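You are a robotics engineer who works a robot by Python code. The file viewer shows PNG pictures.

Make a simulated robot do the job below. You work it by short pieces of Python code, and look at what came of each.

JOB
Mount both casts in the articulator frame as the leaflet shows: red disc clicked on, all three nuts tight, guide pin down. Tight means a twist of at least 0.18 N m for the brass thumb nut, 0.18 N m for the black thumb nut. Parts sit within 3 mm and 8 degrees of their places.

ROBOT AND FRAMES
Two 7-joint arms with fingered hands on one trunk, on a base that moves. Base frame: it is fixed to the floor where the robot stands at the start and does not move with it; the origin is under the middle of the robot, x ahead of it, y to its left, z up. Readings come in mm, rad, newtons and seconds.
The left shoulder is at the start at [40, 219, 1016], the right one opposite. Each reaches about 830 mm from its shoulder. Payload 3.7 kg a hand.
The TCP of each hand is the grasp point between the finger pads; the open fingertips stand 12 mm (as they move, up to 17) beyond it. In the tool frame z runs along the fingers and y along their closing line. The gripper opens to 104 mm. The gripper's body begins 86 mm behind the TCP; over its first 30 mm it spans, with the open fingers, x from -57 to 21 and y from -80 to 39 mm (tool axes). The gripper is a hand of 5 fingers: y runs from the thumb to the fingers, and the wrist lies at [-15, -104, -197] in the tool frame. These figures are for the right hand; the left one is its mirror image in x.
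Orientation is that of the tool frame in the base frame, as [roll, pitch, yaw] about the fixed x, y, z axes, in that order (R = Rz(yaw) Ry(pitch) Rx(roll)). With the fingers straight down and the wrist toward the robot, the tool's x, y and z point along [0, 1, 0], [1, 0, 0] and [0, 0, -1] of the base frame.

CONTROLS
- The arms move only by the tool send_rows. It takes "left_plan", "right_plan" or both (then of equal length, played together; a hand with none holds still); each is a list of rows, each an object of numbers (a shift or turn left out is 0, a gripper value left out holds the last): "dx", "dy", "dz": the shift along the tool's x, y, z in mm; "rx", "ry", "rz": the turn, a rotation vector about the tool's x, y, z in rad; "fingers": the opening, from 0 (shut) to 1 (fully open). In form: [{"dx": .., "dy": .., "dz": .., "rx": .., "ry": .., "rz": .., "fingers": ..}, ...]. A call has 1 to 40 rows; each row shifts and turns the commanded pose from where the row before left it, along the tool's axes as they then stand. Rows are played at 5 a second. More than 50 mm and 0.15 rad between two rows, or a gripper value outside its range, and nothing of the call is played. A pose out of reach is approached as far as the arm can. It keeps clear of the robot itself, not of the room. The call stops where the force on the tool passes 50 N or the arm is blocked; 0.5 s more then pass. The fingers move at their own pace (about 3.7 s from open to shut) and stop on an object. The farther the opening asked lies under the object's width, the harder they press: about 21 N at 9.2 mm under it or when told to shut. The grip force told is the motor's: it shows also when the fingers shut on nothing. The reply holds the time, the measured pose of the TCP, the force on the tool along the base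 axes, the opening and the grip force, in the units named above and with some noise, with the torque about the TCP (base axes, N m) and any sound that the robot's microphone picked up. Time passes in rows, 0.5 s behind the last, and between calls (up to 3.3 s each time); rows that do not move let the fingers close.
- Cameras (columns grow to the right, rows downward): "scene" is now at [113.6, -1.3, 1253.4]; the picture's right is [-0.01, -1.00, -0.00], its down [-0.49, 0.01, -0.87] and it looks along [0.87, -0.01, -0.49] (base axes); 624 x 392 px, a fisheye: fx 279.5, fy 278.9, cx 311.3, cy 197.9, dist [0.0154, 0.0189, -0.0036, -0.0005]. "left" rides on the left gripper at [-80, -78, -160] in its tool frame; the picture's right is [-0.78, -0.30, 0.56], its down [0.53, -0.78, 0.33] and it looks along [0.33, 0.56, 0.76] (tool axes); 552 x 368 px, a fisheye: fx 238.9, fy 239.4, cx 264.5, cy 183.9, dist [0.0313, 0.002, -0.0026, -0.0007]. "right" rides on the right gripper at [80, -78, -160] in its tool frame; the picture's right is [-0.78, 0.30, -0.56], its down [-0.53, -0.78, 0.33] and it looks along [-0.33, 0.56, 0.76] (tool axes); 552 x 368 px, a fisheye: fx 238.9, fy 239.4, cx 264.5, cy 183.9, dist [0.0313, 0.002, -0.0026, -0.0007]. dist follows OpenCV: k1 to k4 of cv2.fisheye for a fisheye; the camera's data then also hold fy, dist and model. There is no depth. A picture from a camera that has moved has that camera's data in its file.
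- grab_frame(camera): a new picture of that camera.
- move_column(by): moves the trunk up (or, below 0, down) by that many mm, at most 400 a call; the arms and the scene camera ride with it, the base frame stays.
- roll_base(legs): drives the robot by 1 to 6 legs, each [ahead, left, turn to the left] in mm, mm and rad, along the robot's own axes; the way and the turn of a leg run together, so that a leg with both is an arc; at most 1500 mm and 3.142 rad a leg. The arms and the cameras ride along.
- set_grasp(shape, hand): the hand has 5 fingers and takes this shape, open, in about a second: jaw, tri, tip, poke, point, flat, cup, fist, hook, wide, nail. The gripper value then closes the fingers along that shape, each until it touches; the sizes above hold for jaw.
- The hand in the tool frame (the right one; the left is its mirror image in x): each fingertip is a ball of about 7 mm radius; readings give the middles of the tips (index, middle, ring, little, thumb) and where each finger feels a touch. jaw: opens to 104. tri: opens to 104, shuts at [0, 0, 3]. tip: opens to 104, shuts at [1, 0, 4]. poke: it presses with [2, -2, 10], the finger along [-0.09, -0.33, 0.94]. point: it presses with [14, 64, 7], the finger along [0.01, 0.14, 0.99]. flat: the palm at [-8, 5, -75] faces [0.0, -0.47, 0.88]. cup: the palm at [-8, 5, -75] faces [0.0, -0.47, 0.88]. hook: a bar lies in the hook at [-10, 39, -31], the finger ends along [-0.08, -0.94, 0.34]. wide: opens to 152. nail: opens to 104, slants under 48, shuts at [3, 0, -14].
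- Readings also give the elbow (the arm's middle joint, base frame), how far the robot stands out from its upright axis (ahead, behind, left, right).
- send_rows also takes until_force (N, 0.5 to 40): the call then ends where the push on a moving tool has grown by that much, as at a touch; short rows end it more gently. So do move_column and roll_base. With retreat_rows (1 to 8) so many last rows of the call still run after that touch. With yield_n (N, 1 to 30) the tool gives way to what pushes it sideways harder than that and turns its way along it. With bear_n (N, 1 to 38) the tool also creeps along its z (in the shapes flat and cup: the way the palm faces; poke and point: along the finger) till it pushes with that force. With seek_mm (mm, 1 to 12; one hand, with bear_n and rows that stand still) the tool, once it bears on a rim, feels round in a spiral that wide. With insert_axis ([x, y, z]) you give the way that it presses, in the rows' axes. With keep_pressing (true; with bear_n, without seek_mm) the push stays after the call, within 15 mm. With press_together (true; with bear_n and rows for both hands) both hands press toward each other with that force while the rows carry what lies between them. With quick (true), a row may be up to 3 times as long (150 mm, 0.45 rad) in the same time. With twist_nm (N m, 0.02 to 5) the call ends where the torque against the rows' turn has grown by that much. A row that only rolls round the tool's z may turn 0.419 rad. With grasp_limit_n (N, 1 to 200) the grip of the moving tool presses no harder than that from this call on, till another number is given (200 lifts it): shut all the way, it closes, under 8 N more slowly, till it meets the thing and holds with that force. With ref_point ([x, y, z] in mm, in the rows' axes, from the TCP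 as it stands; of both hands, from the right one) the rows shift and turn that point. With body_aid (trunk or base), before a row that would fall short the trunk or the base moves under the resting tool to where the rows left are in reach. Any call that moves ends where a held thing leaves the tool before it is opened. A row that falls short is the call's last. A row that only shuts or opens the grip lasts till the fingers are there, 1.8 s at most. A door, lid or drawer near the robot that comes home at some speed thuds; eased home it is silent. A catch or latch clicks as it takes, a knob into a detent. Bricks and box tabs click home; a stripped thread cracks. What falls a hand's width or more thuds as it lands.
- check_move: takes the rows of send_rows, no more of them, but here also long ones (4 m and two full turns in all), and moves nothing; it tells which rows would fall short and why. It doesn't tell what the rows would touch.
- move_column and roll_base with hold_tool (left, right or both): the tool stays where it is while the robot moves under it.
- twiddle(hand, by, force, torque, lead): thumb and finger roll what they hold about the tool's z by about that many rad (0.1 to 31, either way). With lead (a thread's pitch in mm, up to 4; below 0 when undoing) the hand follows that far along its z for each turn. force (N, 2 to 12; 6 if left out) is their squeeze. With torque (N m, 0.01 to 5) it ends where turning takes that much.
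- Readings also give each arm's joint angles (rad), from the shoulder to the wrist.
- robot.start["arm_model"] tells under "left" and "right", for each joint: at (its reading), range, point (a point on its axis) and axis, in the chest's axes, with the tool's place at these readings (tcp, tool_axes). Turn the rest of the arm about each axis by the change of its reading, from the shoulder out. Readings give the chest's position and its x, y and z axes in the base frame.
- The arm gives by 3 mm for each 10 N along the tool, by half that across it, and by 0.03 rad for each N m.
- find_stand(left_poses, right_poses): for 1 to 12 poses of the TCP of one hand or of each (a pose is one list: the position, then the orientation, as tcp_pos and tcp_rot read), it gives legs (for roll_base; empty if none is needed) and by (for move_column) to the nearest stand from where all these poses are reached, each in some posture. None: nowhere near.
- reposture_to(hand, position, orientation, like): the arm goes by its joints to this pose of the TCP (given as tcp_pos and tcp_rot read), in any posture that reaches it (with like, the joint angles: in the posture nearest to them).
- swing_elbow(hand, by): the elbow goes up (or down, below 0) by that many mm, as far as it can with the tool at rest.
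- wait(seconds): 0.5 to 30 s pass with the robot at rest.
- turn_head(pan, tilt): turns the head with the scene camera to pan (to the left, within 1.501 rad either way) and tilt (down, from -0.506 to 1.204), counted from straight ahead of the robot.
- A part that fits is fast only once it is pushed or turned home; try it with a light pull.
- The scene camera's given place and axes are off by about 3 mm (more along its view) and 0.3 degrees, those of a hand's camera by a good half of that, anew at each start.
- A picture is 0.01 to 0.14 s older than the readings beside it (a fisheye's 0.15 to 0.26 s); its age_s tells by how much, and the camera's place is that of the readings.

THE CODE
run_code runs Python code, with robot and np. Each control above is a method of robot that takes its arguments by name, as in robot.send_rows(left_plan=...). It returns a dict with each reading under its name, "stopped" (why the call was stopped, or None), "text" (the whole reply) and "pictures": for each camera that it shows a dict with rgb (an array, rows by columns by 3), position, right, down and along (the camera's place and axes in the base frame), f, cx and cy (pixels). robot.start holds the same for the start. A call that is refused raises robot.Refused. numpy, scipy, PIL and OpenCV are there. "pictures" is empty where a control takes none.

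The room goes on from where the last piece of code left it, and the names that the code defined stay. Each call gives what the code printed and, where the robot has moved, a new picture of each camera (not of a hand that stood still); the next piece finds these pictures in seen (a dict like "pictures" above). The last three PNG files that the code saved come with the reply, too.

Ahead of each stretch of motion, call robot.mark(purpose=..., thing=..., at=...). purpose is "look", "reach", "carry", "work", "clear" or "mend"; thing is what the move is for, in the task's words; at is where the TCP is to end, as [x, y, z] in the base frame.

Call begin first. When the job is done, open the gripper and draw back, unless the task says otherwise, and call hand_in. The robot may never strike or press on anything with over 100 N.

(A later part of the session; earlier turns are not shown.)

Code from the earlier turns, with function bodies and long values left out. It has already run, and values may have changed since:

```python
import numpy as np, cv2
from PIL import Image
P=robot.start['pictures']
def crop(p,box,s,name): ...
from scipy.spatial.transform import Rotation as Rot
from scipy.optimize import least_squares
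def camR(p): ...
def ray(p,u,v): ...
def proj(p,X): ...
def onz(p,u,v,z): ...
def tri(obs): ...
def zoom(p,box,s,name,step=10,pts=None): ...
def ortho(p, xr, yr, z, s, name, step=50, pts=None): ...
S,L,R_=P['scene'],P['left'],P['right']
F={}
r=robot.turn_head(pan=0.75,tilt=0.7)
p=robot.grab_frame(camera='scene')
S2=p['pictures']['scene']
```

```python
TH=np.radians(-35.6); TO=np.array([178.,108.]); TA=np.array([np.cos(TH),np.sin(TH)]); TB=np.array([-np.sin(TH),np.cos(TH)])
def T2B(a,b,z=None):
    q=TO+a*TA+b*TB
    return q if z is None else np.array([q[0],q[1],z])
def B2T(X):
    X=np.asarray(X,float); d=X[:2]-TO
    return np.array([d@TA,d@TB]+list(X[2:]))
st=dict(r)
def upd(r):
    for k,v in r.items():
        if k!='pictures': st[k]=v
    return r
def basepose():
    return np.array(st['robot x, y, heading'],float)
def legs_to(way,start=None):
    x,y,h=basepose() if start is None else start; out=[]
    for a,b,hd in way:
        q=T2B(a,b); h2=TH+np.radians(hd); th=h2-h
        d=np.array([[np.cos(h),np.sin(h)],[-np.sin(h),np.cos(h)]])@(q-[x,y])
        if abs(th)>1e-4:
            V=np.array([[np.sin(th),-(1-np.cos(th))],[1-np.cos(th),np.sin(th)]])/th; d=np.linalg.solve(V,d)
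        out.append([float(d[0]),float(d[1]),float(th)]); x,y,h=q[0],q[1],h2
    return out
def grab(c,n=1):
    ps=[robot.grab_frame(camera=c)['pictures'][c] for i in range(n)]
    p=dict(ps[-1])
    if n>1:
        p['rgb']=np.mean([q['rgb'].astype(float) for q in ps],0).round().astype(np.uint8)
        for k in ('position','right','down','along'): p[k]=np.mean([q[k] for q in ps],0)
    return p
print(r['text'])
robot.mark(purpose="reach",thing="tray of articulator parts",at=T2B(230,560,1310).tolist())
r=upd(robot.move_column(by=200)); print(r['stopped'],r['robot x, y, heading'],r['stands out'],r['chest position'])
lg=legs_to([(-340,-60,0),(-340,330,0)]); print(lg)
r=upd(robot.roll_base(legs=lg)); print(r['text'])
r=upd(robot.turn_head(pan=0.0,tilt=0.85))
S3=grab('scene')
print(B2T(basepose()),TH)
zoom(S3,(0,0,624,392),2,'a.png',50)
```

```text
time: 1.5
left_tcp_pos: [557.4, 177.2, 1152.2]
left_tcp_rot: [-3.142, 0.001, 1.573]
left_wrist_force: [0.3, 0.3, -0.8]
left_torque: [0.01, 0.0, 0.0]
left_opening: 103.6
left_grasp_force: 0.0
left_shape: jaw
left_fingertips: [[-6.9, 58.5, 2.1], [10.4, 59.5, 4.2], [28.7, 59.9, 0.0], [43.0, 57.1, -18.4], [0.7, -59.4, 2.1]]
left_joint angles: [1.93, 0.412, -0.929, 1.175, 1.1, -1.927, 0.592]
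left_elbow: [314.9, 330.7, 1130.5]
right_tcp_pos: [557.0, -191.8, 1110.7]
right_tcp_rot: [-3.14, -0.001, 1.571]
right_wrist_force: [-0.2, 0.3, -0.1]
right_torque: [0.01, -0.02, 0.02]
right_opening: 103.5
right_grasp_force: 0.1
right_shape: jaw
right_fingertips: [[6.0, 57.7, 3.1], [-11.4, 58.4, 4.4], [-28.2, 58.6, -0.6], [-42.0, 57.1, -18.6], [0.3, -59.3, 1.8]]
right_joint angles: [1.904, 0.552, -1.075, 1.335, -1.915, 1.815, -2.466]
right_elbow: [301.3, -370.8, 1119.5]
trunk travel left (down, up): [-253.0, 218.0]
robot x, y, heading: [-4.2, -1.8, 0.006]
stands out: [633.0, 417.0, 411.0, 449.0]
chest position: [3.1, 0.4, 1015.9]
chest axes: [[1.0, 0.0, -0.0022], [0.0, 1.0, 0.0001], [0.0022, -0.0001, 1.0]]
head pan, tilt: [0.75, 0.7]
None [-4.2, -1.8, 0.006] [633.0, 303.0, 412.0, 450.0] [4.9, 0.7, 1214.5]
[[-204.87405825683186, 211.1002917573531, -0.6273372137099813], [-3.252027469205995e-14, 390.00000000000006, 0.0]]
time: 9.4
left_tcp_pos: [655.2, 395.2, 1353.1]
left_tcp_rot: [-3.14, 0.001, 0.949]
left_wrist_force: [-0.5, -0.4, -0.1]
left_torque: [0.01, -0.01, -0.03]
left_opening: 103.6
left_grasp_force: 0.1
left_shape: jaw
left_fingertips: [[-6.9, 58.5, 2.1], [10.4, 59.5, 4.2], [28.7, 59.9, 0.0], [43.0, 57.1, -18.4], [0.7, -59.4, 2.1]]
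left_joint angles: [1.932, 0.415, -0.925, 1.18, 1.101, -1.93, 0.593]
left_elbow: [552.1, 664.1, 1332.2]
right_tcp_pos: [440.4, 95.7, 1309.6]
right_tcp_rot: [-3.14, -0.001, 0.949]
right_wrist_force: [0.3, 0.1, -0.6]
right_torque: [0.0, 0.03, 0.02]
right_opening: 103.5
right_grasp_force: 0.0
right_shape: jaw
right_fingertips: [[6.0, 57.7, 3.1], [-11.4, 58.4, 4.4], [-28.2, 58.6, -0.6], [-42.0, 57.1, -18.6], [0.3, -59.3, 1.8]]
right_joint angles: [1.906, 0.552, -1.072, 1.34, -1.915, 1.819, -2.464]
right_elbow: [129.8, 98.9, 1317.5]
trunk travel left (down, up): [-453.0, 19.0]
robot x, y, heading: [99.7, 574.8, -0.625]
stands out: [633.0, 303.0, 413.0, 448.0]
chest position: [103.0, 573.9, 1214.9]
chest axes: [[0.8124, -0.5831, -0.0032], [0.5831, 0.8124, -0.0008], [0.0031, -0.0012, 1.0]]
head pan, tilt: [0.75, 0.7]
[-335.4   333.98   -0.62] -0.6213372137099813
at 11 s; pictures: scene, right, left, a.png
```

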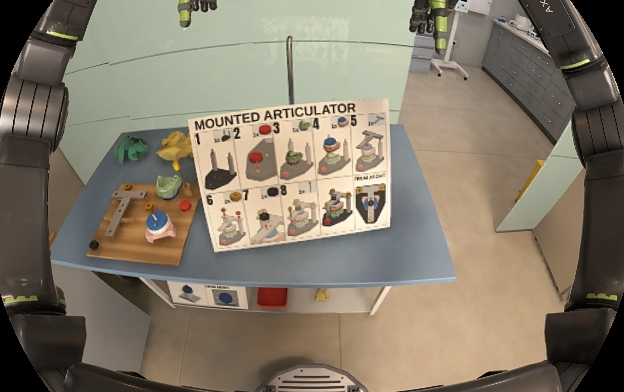

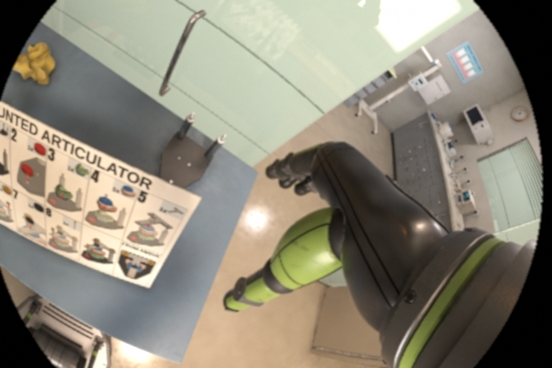

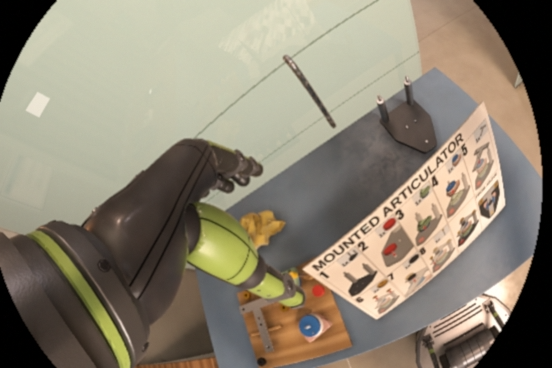

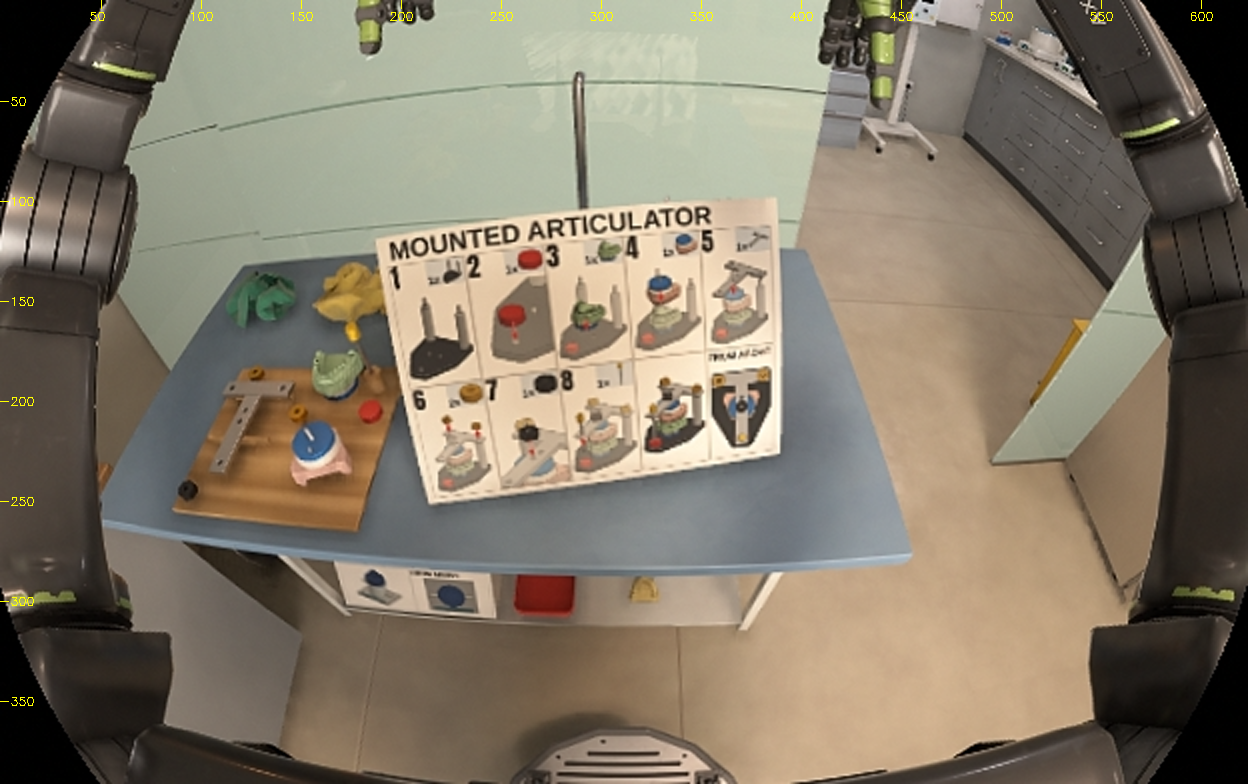

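```python
import time
t=time.time(); S3=grab('scene',4); L3=grab('left',4); R3=grab('right',4); print(time.time()-t)
def orthoT(p,ar,br,z,s,name,step=50,pts=None):
    as_=np.arange(ar[1],ar[0],-1/s); bs=np.arange(br[1],br[0],-1/s)
    A,B=np.meshgrid(as_,bs,indexing='ij')
    X=np.stack([TO[0]+A*TA[0]+B*TB[0],TO[1]+A*TA[1]+B*TB[1],np.full(A.shape,z)],-1)
    uv=proj(p,X).astype(np.float32)
    im=cv2.remap(p['rgb'],uv[...,0],uv[...,1],cv2.INTER_CUBIC)
    for x in range(int(np.ceil(ar[0]/step))*step,int(ar[1]),step):
        Y=int((ar[1]-x)*s); cv2.line(im,(0,Y),(10,Y),(255,255,0),1); cv2.putText(im,str(x),(12,Y+4),0,.4,(255,255,0),1)
        for y in range(int(np.ceil(br[0]/step))*step,int(br[1]),step):
            cv2.circle(im,(int((br[1]-y)*s),Y),1,(255,255,0),-1)
    for y in range(int(np.ceil(br[0]/step))*step,int(br[1]),step):
        Xx=int((br[1]-y)*s); cv2.line(im,(Xx,0),(Xx,10),(255,255,0),1); cv2.putText(im,str(y),(Xx-12,22),0,.4,(255,255,0),1)
    if pts is not None:
        for q in np.atleast_2d(pts): cv2.circle(im,(int(round((br[1]-q[1])*s)),int(round((ar[1]-q[0])*s))),2,(255,0,255),-1)
    if name: Image.fromarray(im).save(name)
    return im
zoom(S3,(180,95,400,260),6,'a.png',20)
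zoom(S3,(80,150,210,275),9,'b.png',10)
orthoT(S3,(-700,1200),(-1500,1500),0,.4,'c.png',200);
```

```text
4.210224866867065
at 11 s; pictures: a.png, b.png, c.png
```

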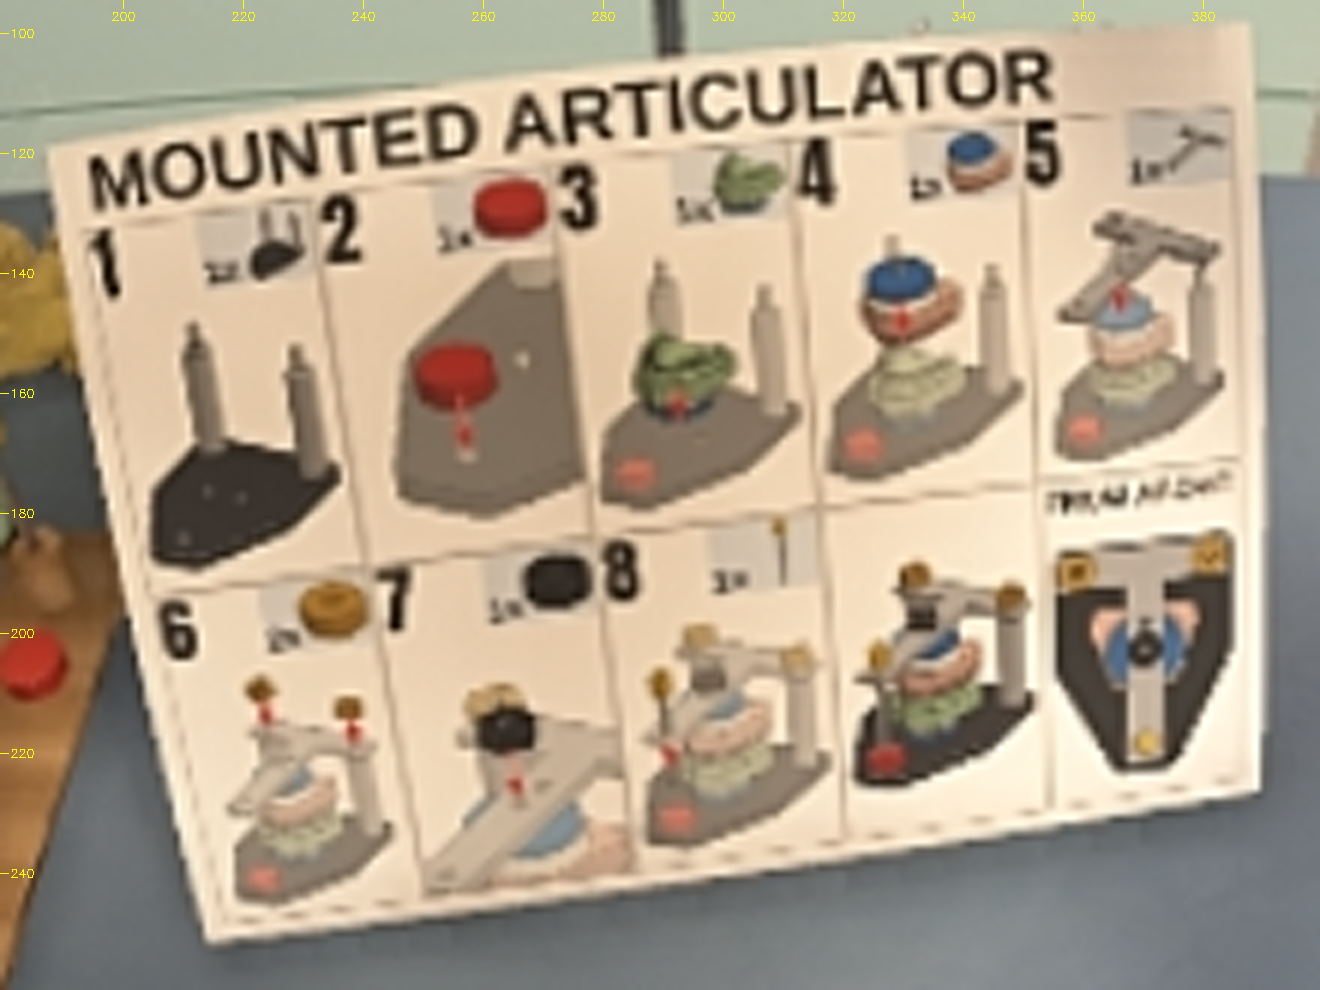

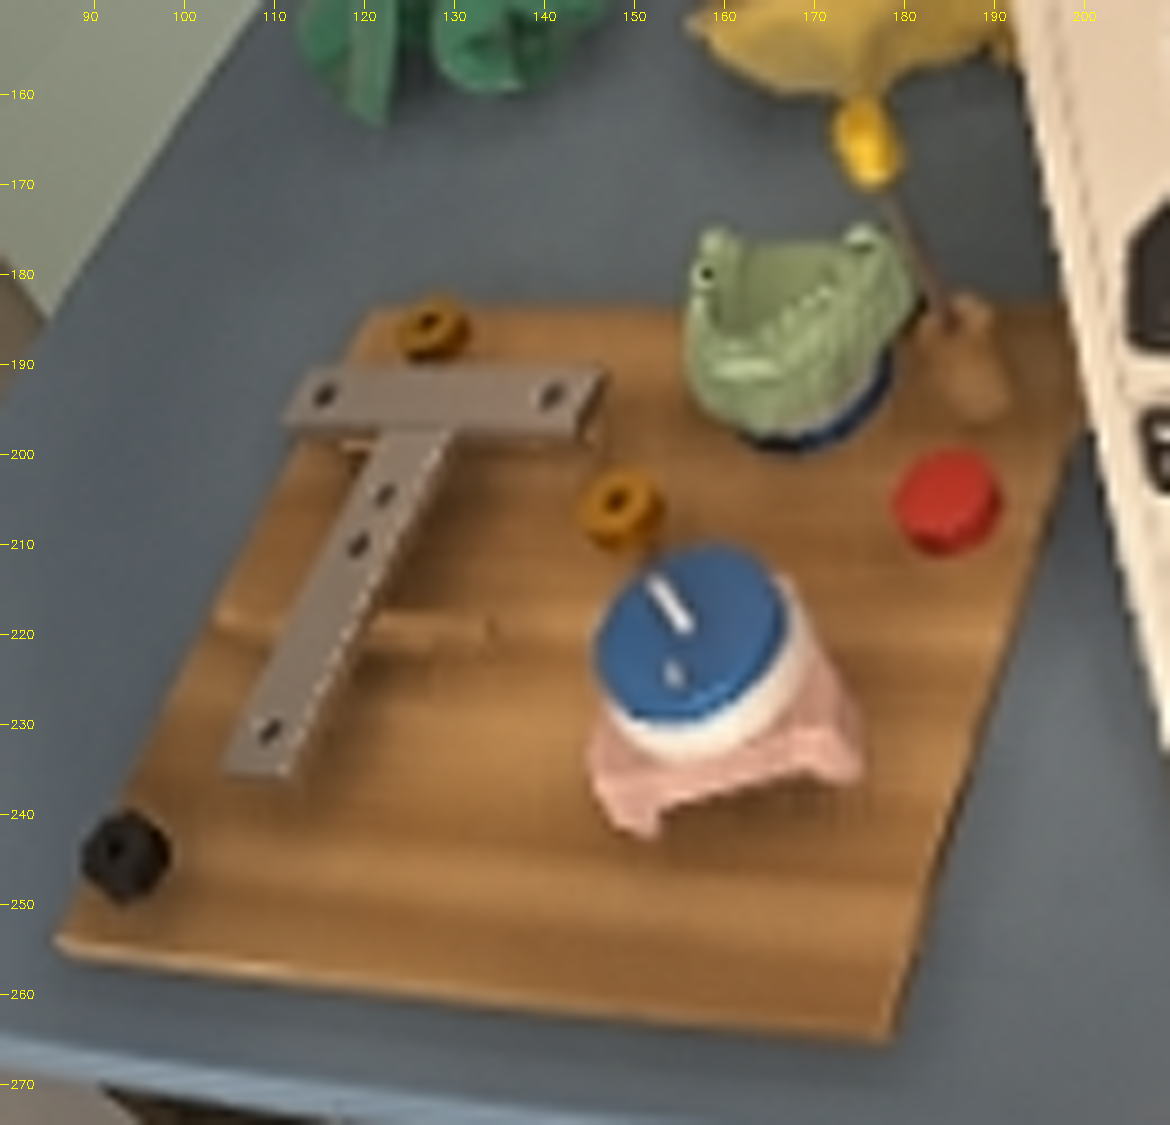

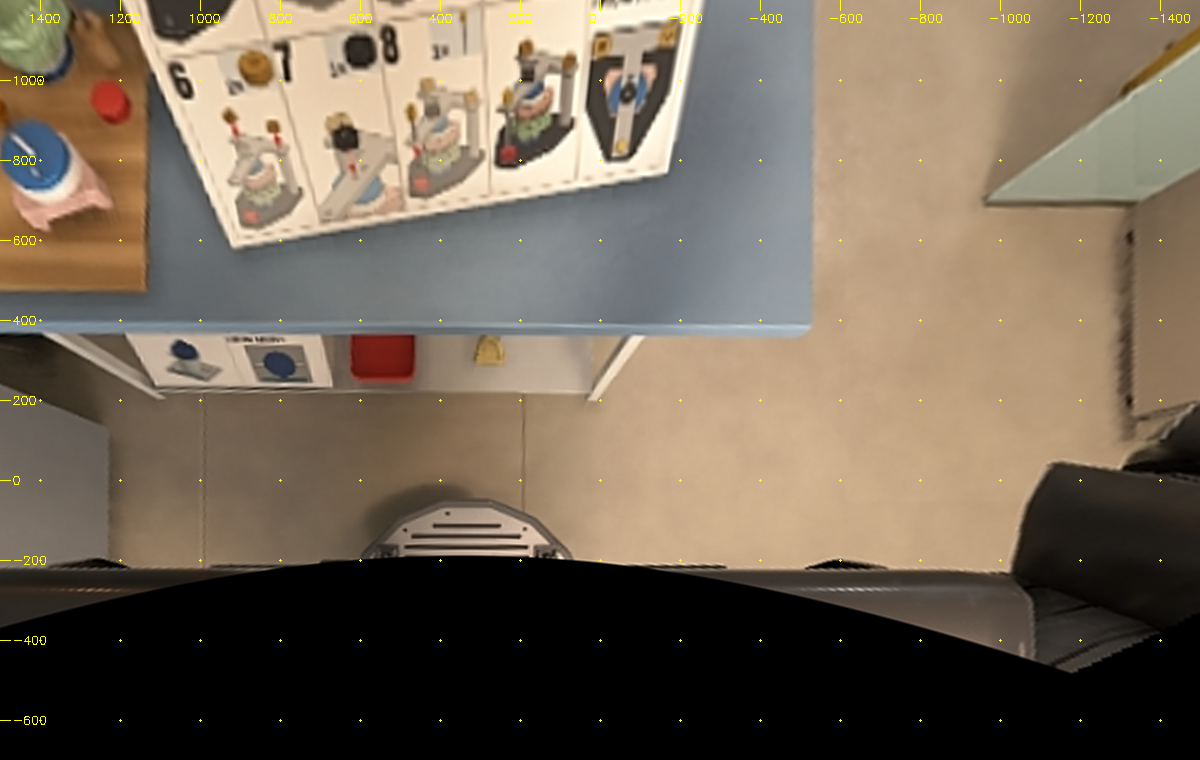

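```python
FP=np.array(list(F.values()))
zoom(L3,(365,65,450,165),9,'a.png',10,proj(L3,FP))
zoom(R3,(150,105,235,195),9,'b.png',10,proj(R3,FP))
zoom(L3,(225,255,365,368),8,'c.png',10)
for n in F: print(n,B2T(F[n]))
print('leaflet TL',B2T(tri([(S,121,120.5),(S2,361,38.5),(S3,187.5,119),(L3,302,268)])[0]))
print('leaflet TR',B2T(tri([(S,257,130.5),(S2,509,96),(S3,388,98),(L3,484,102),(R3,200,197)])[0]))
print('leaflet BL',B2T(onz(S3,214,251.5,885)),'BR',B2T(onz(S3,389.5,226,885)))
print('glass foot',B2T(onz(S,374,363,0)),B2T(onz(S2,468,372,0)))
print('handle top',B2T(tri([(S,288,87),(S3,289,38),(L3,286,57),(R3,194,16)])[0]),'bottom',B2T(tri([(S,290,179),(L3,333,125),(R3,163,92)])[0]))
print('table corners',[B2T(onz(S3,u,v,884)) for u,v in [(456,277),(403,125),(122,132),(50,261)]])
```

```text
studL [ 531.58  266.21 1009.84]
studR [ 530.04  169.92 1011.89]
postL [529.98 265.14 990.73]
postR [529.37 169.33 990.97]
pinL [468.21 233.84 903.05]
pinR [468.65 201.82 902.93]
snap [398.76 218.02 900.87]
leaflet TL [ 221.98  582.39 1144.45]
leaflet TR [ 291.57  169.76 1145.79]
leaflet BL [ 75.03 555.8  885.  ] BR [146.85 143.83 885.  ]
glass foot [699.23  -9.49   0.  ] [693.72   0.95   0.  ]
handle top [ 658.44  403.67 1166.11] bottom [651.78 402.03 865.63]
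table corners [array([  0.17,   6.82, 884.  ]), array([585.55,   2.68, 884.  ]), array([ 598.37, 1102.34,  884.  ]), array([   2.36, 1075.33,  884.  ])]
at 11 s; pictures: a.png, b.png, c.png
```

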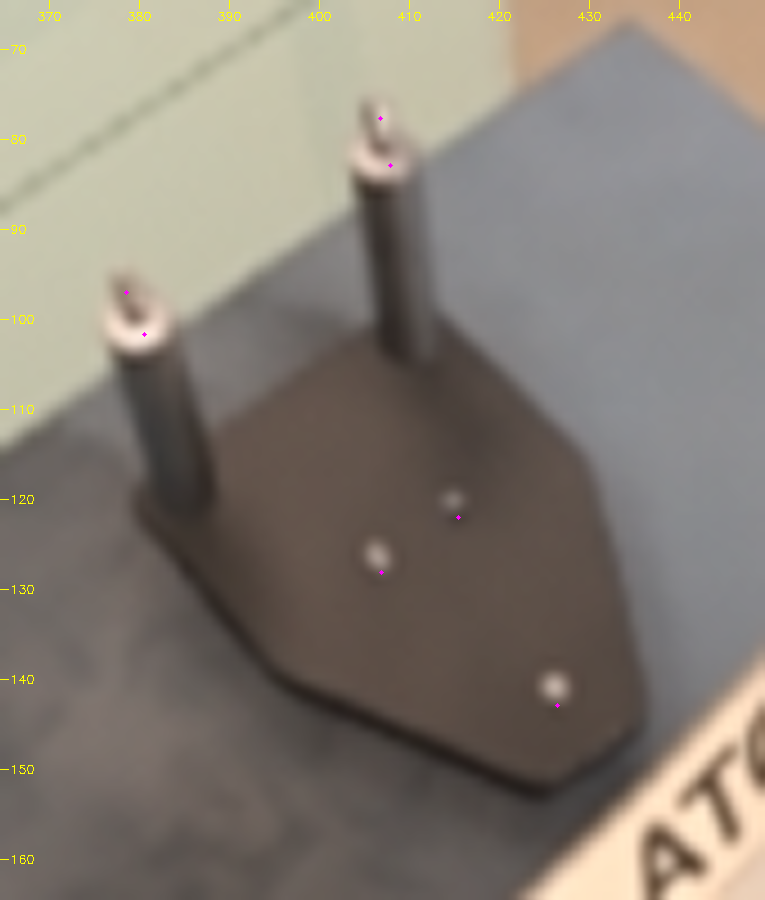

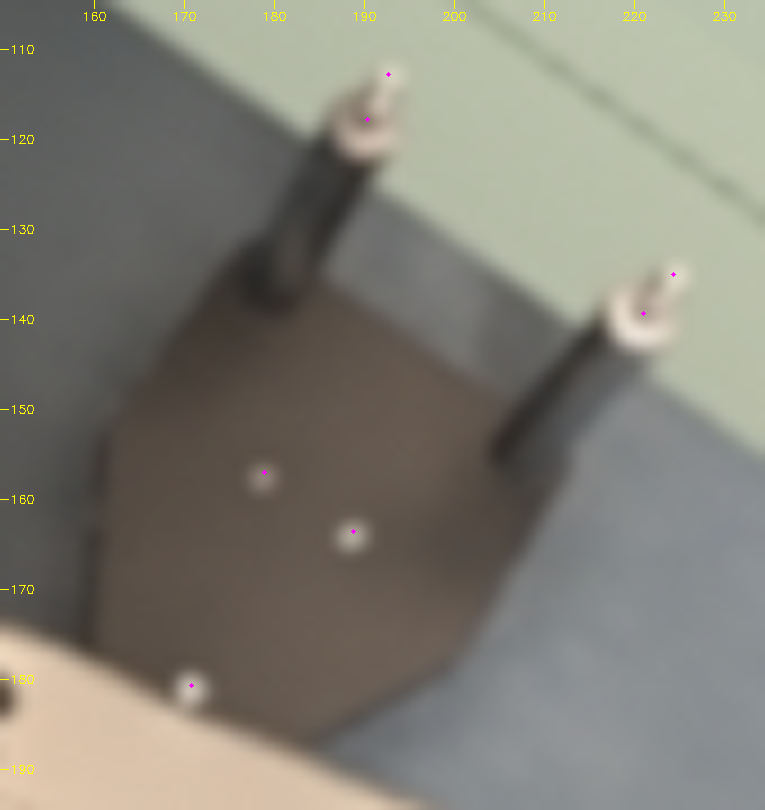

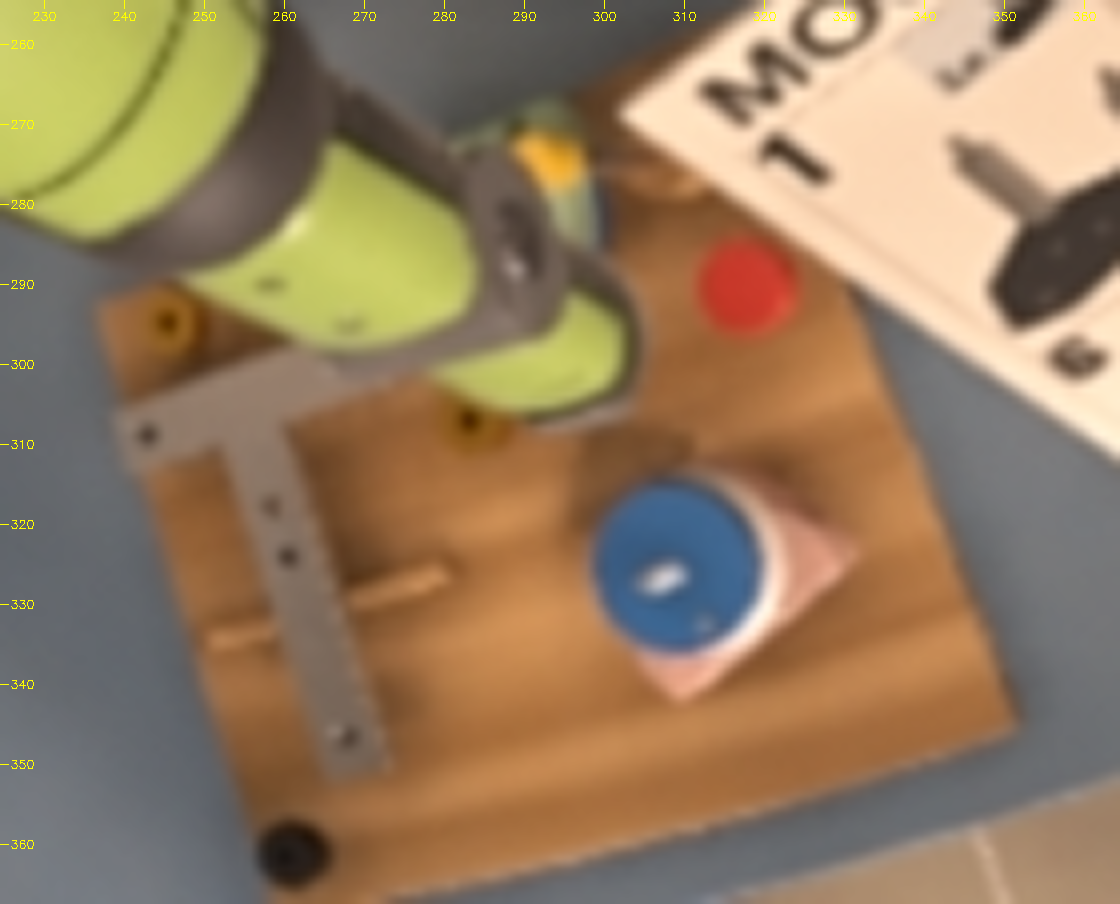

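```python
PIC={'S':('scene',S),'L':('left',L),'R':('right',R_),'S2':('scene',S2),'S3':('scene',S3),'L3':('left',L3),'R3':('right',R3)}
OBS=[]
def ob(pic,**kw):
    for n,(u,v) in kw.items():
        OBS[:]=[o for o in OBS if not(o[0]==pic and o[1]==n)]
        OBS.append((pic,n,u,v))
ob('S',postL=(301.4,163.3),postR=(334.2,172),pinL=(297,207.3),pinR=(307.8,211.5),snap=(283.8,223.6),studL=(301.2,156),studR=(334.3,163.7))
ob('L',postL=(356.3,91),postR=(411.4,85.5),pinL=(382.4,145.2),pinR=(399.3,144),snap=(389.8,180.4),studL=(352.7,83),studR=(409.8,76))
ob('R',postL=(158.3,63),postR=(178,109.7),pinL=(120.8,116.2),pinR=(125.8,131.3),snap=(84,134.2),studL=(162,54),studR=(182.3,100.8))
ob('L3',postL=(379.7,100.2),postR=(406.9,81.6),pinL=(406.3,126.1),pinR=(414.8,119.9),snap=(426,140.8))
ob('R3',postL=(189.8,118.4),postR=(220.6,139.6),pinL=(178.6,157.5),pinR=(188.5,164),snap=(170.6,181.1))
ob('S3',tL=(115.5,193.4),tR=(141,193.5),tP=(122.3,204.5),tS=(119.3,210.1),tG=(109.5,230.8),nut1=(127.2,185.2),nut2=(148,205.3),blk=(92.3,243.8),disc=(184.6,204.6),knob=(175.7,165.3),upS=(152.2,214.2),upC=(156,220))
ob('L3',tL=(242.9,308.7),tP=(258.3,317.7),tS=(260.4,323.9),tG=(267.9,346.5),nut1=(245.3,294.8),nut2=(283,307),blk=(260,361.5),disc=(317.2,290.3),knob=(293.2,274.3),upS=(305.8,327.3),upC=(309.2,325.2))
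CAMS=['scene','left','right']; CORR={c:np.zeros(6) for c in CAMS}; PTS={}
def corr(cam,p,x=None):
    x=CORR[cam] if x is None else x
    M=camR(p); q=dict(p); q['position']=p['position']+M@x[:3]; M2=M@Rot.from_rotvec(x[3:]).as_matrix()
    q['right'],q['down'],q['along']=M2.T; return q
def bundle(show=None):
    cnt={}
    for o in OBS: cnt.setdefault(o[1],[]).append(o)
    names=[n for n in cnt if len(cnt[n])>1]; pics=sorted({o[0] for o in OBS})
    X0=[tri([(corr(*PIC[o[0]]),o[2],o[3]) for o in cnt[n]])[0] for n in names]
    x0=np.concatenate([np.concatenate([CORR[c] for c in CAMS]),np.zeros(6*len(pics)),np.ravel(X0)])
    sig=np.concatenate([[2,2,3,.004,.004,.004],[1.2,1.2,1.8,.0025,.0025,.0025]*2,[.3,.3,.3,.0008,.0008,.0008]*len(pics)]); n0=len(sig)
    grp={k:[o for o in OBS if o[0]==k and o[1] in names] for k in pics}
    def f(x):
        res=[x[:n0]/sig]; X=x[n0:].reshape(-1,3)
        for i,k in enumerate(pics):
            if not grp[k]: continue
            c,p=PIC[k]; j=CAMS.index(c); q=corr(c,p,x[6*j:6*j+6]+x[18+6*i:24+6*i])
            res.append(((proj(q,X[[names.index(o[1]) for o in grp[k]]])-np.array([o[2:] for o in grp[k]]))/.3).ravel())
        return np.concatenate(res)
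    s=least_squares(f,x0,x_scale=np.concatenate([sig,np.ones(3*len(names))]),loss='soft_l1',f_scale=2)
    for j,c in enumerate(CAMS): CORR[c]=s.x[6*j:6*j+6]; print(c,CORR[c][:3],np.degrees(CORR[c][3:]))
    sd=np.sqrt(np.diag(np.linalg.inv(s.jac.T@s.jac)))[n0:].reshape(-1,3)
    for n,X,d in zip(names,s.x[n0:].reshape(-1,3),sd):
        PTS[n]=X
        if show is None or n in show: print(n,B2T(X),'sd',d,'err',{o[0]:round(float(np.linalg.norm(proj(corr(*PIC[o[0]]),X)-o[2:])),1) for o in cnt[n]})
bundle()
AM=robot.start['arm_model']
def chest():
    return np.array(st['chest position'],float),np.array(st['chest axes'],float).T
def fk(h,q):
    m=AM[h]; Rm=np.eye(3); t=np.zeros(3); pts=[]
    for i in range(7):
        p=np.array(m['point'][i]); pts.append(Rm@p+t); a=np.array(m['axis'][i]); Ri=Rot.from_rotvec(a/np.linalg.norm(a)*(q[i]-m['at'][i])).as_matrix()
        t=t+Rm@(p-Ri@p); Rm=Rm@Ri
    return Rm@np.array(m['tcp'])+t,Rm@np.array(m['tool_axes']).T,np.array(pts)
c,Rc=chest()
for h in ('left','right'):
    p,Rm,pts=fk(h,st[h+'_joint angles']); print(c+Rc@p,st[h+'_tcp_pos'],c+Rc@pts[3],st[h+'_elbow'])
print(robot.check_move(right_plan=[{'dz':100,'dy':-150}]))
```

```text
scene [ 2.92 -0.34 -1.83] [-0.04 -0.08  0.15]
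left [0.67 1.   0.27] [-0.11  0.21  0.09]
right [ 0.3  -0.39  0.06] [0.01 0.14 0.  ]
postL [529.66 263.31 990.93] sd [1.1  0.94 1.74] err {'S': 0.2, 'L': 0.3, 'R': 0.1, 'L3': 0.3, 'R3': 0.3}
postR [529.57 167.78 990.71] sd [1.07 0.88 1.79] err {'S': 0.4, 'L': 0.5, 'R': 0.2, 'L3': 0.2, 'R3': 0.2}
pinL [467.89 231.65 903.97] sd [1.05 0.99 1.98] err {'S': 0.4, 'L': 0.4, 'R': 0.4, 'L3': 0.5, 'R3': 0.2}
pinR [468.25 199.7  904.08] sd [1.03 0.96 1.99] err {'S': 0.5, 'L': 0.1, 'R': 0.1, 'L3': 0.5, 'R3': 0.2}
snap [398.55 215.92 902.23] sd [0.97 1.   1.91] err {'S': 0.5, 'L': 0.1, 'R': 0.0, 'L3': 0.4, 'R3': 0.2}
studL [ 530.85  263.8  1010.71] sd [1.4  0.94 1.84] err {'S': 0.3, 'L': 0.1, 'R': 0.1}
studR [ 529.81  168.1  1012.14] sd [1.21 0.88 1.77] err {'S': 0.3, 'L': 0.1, 'R': 0.2}
tL [235.16 907.41 912.38] sd [4.04 2.99 4.73] err {'S3': 0.1, 'L3': 0.2}
tP [193.5  861.16 911.54] sd [3.44 2.77 4.43] err {'S3': 0.5, 'L3': 0.2}
tS [173.75 861.93 910.89] sd [3.31 2.81 4.39] err {'S3': 0.3, 'L3': 0.1}
tG [103.04 861.29 911.62] sd [2.99 3.   4.3 ] err {'S3': 0.3, 'L3': 0.1}
nut1 [275.04 887.52 904.97] sd [4.15 2.75 4.8 ] err {'S3': 0.4, 'L3': 0.2}
nut2 [198.43 776.35 902.62] sd [2.88 2.24 4.13] err {'S3': 0.4, 'L3': 0.2}
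blk [ 63.62 911.49 903.62] sd [3.16 3.53 4.57] err {'S3': 0.3, 'L3': 0.1}
disc [204.92 664.7  898.18] sd [2.31 1.76 3.75] err {'S3': 0.5, 'L3': 0.2}
knob [252.92 670.   994.55] sd [2.32 1.6  3.19] err {'S3': 0.1, 'L3': 0.3}
upS [124.64 704.44 959.  ] sd [2.11 1.97 3.31] err {'S3': 0.2, 'L3': 0.2}
upC [125.97 705.78 934.53] sd [2.17 2.   3.5 ] err {'S3': 0.2, 'L3': 0.2}
[ 653.43  395.86 1355.47] [655.7, 393.7, 1351.0] [ 549.46  661.38 1332.67] [552.1, 664.1, 1332.2]
[ 438.2    95.78 1313.61] [440.4, 95.4, 1310.6] [ 128.79   97.69 1317.51] [124.2, 98.7, 1318.6]
{'stopped': None, 'text': 'every row is in reach\nright fingertips at the last pose, as now bent (base frame): [[368.0, 155.0, 1208.0], [359.0, 140.0, 1207.0], [349.0, 127.0, 1211.0], [338.0, 116.0, 1230.0], [269.0, 218.0, 1210.0]]', 'every row is in reach': '', 'right fingertips at the last pose, as now bent (base frame)': [[368.0, 155.0, 1208.0], [359.0, 140.0, 1207.0], [349.0, 127.0, 1211.0], [338.0, 116.0, 1230.0], [269.0, 218.0, 1210.0]], 'pictures': {}}
at 11 s; pictures: scene
```

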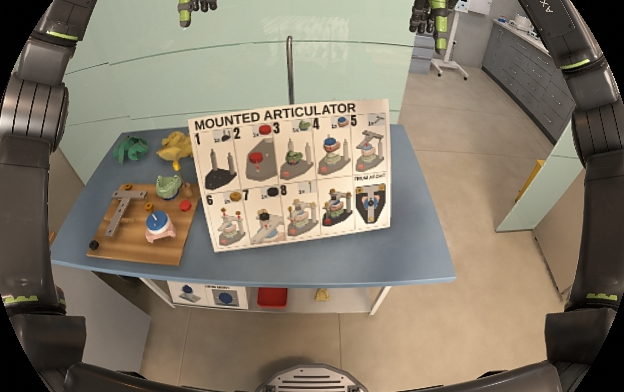

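```python
for z in (880,920): print(B2T(onz(S2,232,74,z)),B2T(onz(S2,230,94,z)),B2T(onz(S2,232,52,z)))
robot.mark(purpose="reach",thing="red disc",at=T2B(205,665,900).tolist())
r=upd(robot.roll_base(legs=legs_to([(-290,800,0)]))); print(r['stopped'],B2T(basepose()))
S4=grab('scene',4); L4=grab('left',4); R4=grab('right',4)
PIC.update(S4=('scene',S4),L4=('left',L4),R4=('right',R4))
zoom(S4,(240,155,390,290),8,'a.png',10)
```

```text
[-166.21 1371.25  880.  ] [-156.56 1028.07  880.  ] [-205.51 2083.89  880.  ]
[-152.76 1206.68  920.  ] [-144.2   902.02  920.  ] [-187.66 1839.34  920.  ]
None [-296.52  801.73   -0.61]
at 14 s; pictures: scene, right, left, a.png
```

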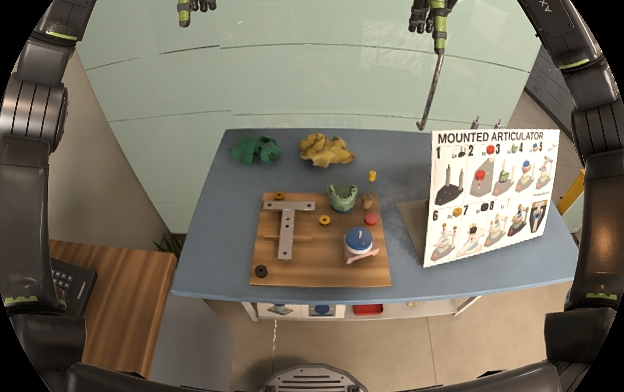

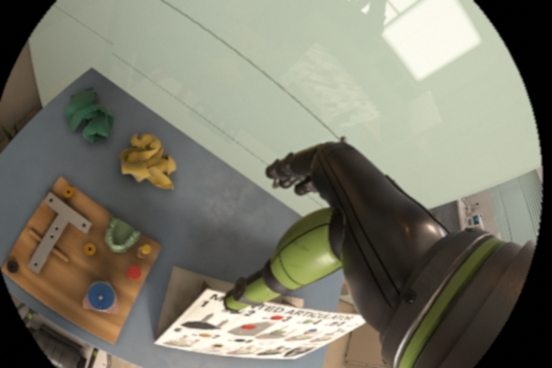

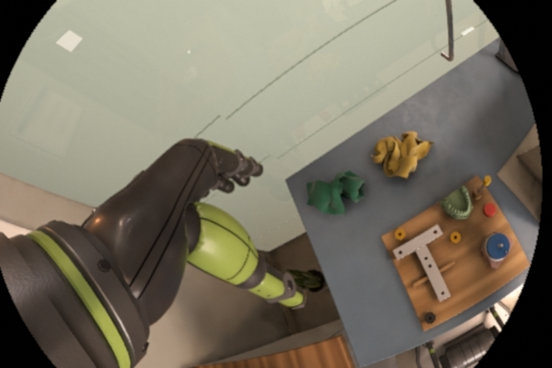

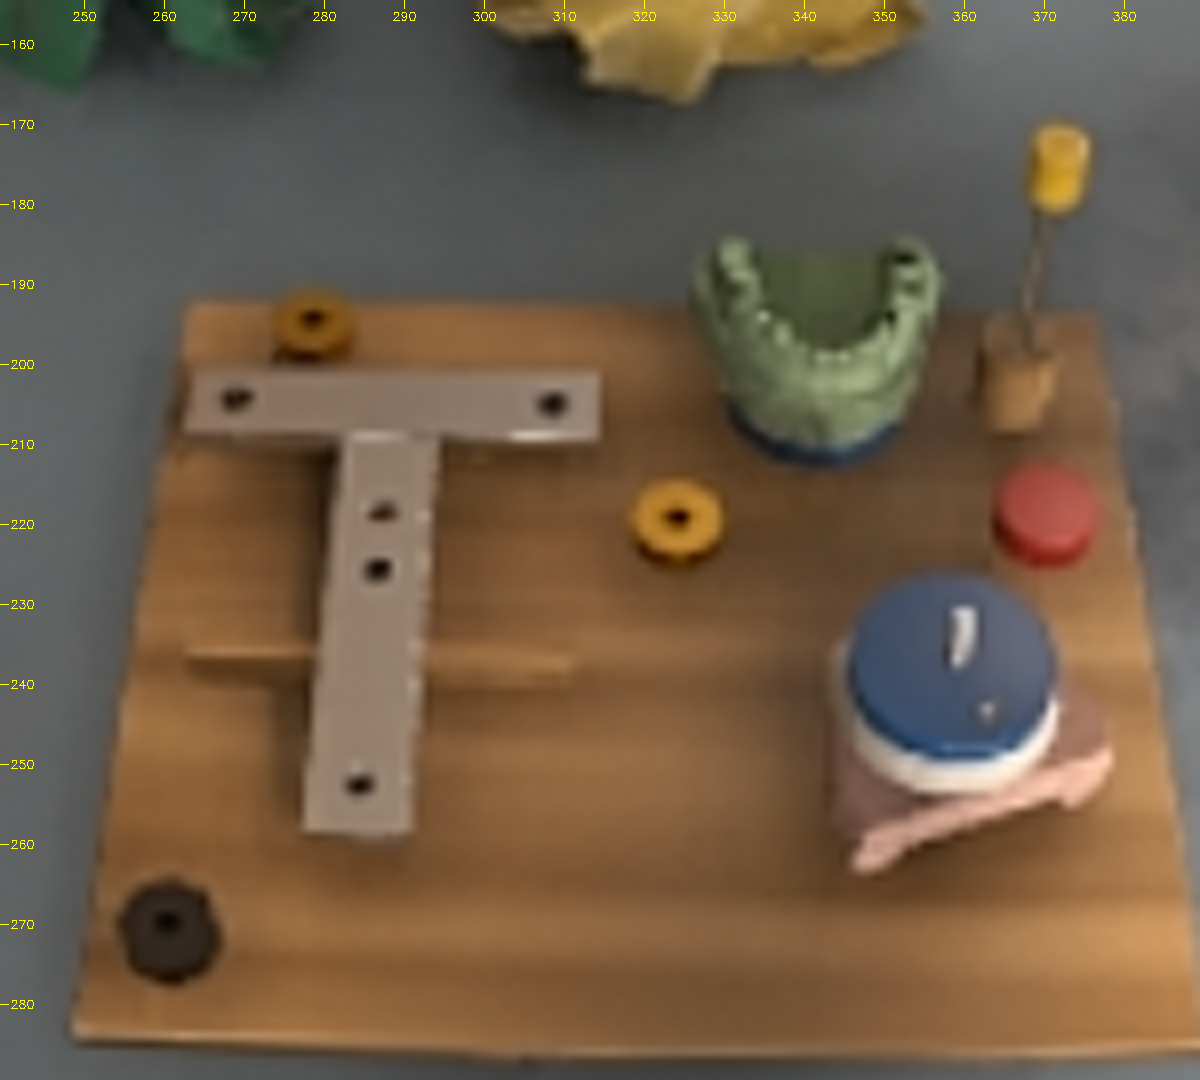

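```python
zoom(R4,(0,175,165,335),7,'a.png',10)
zoom(L4,(380,170,535,335),7,'b.png',10)
```

```text
at 14 s; pictures: a.png, b.png
```

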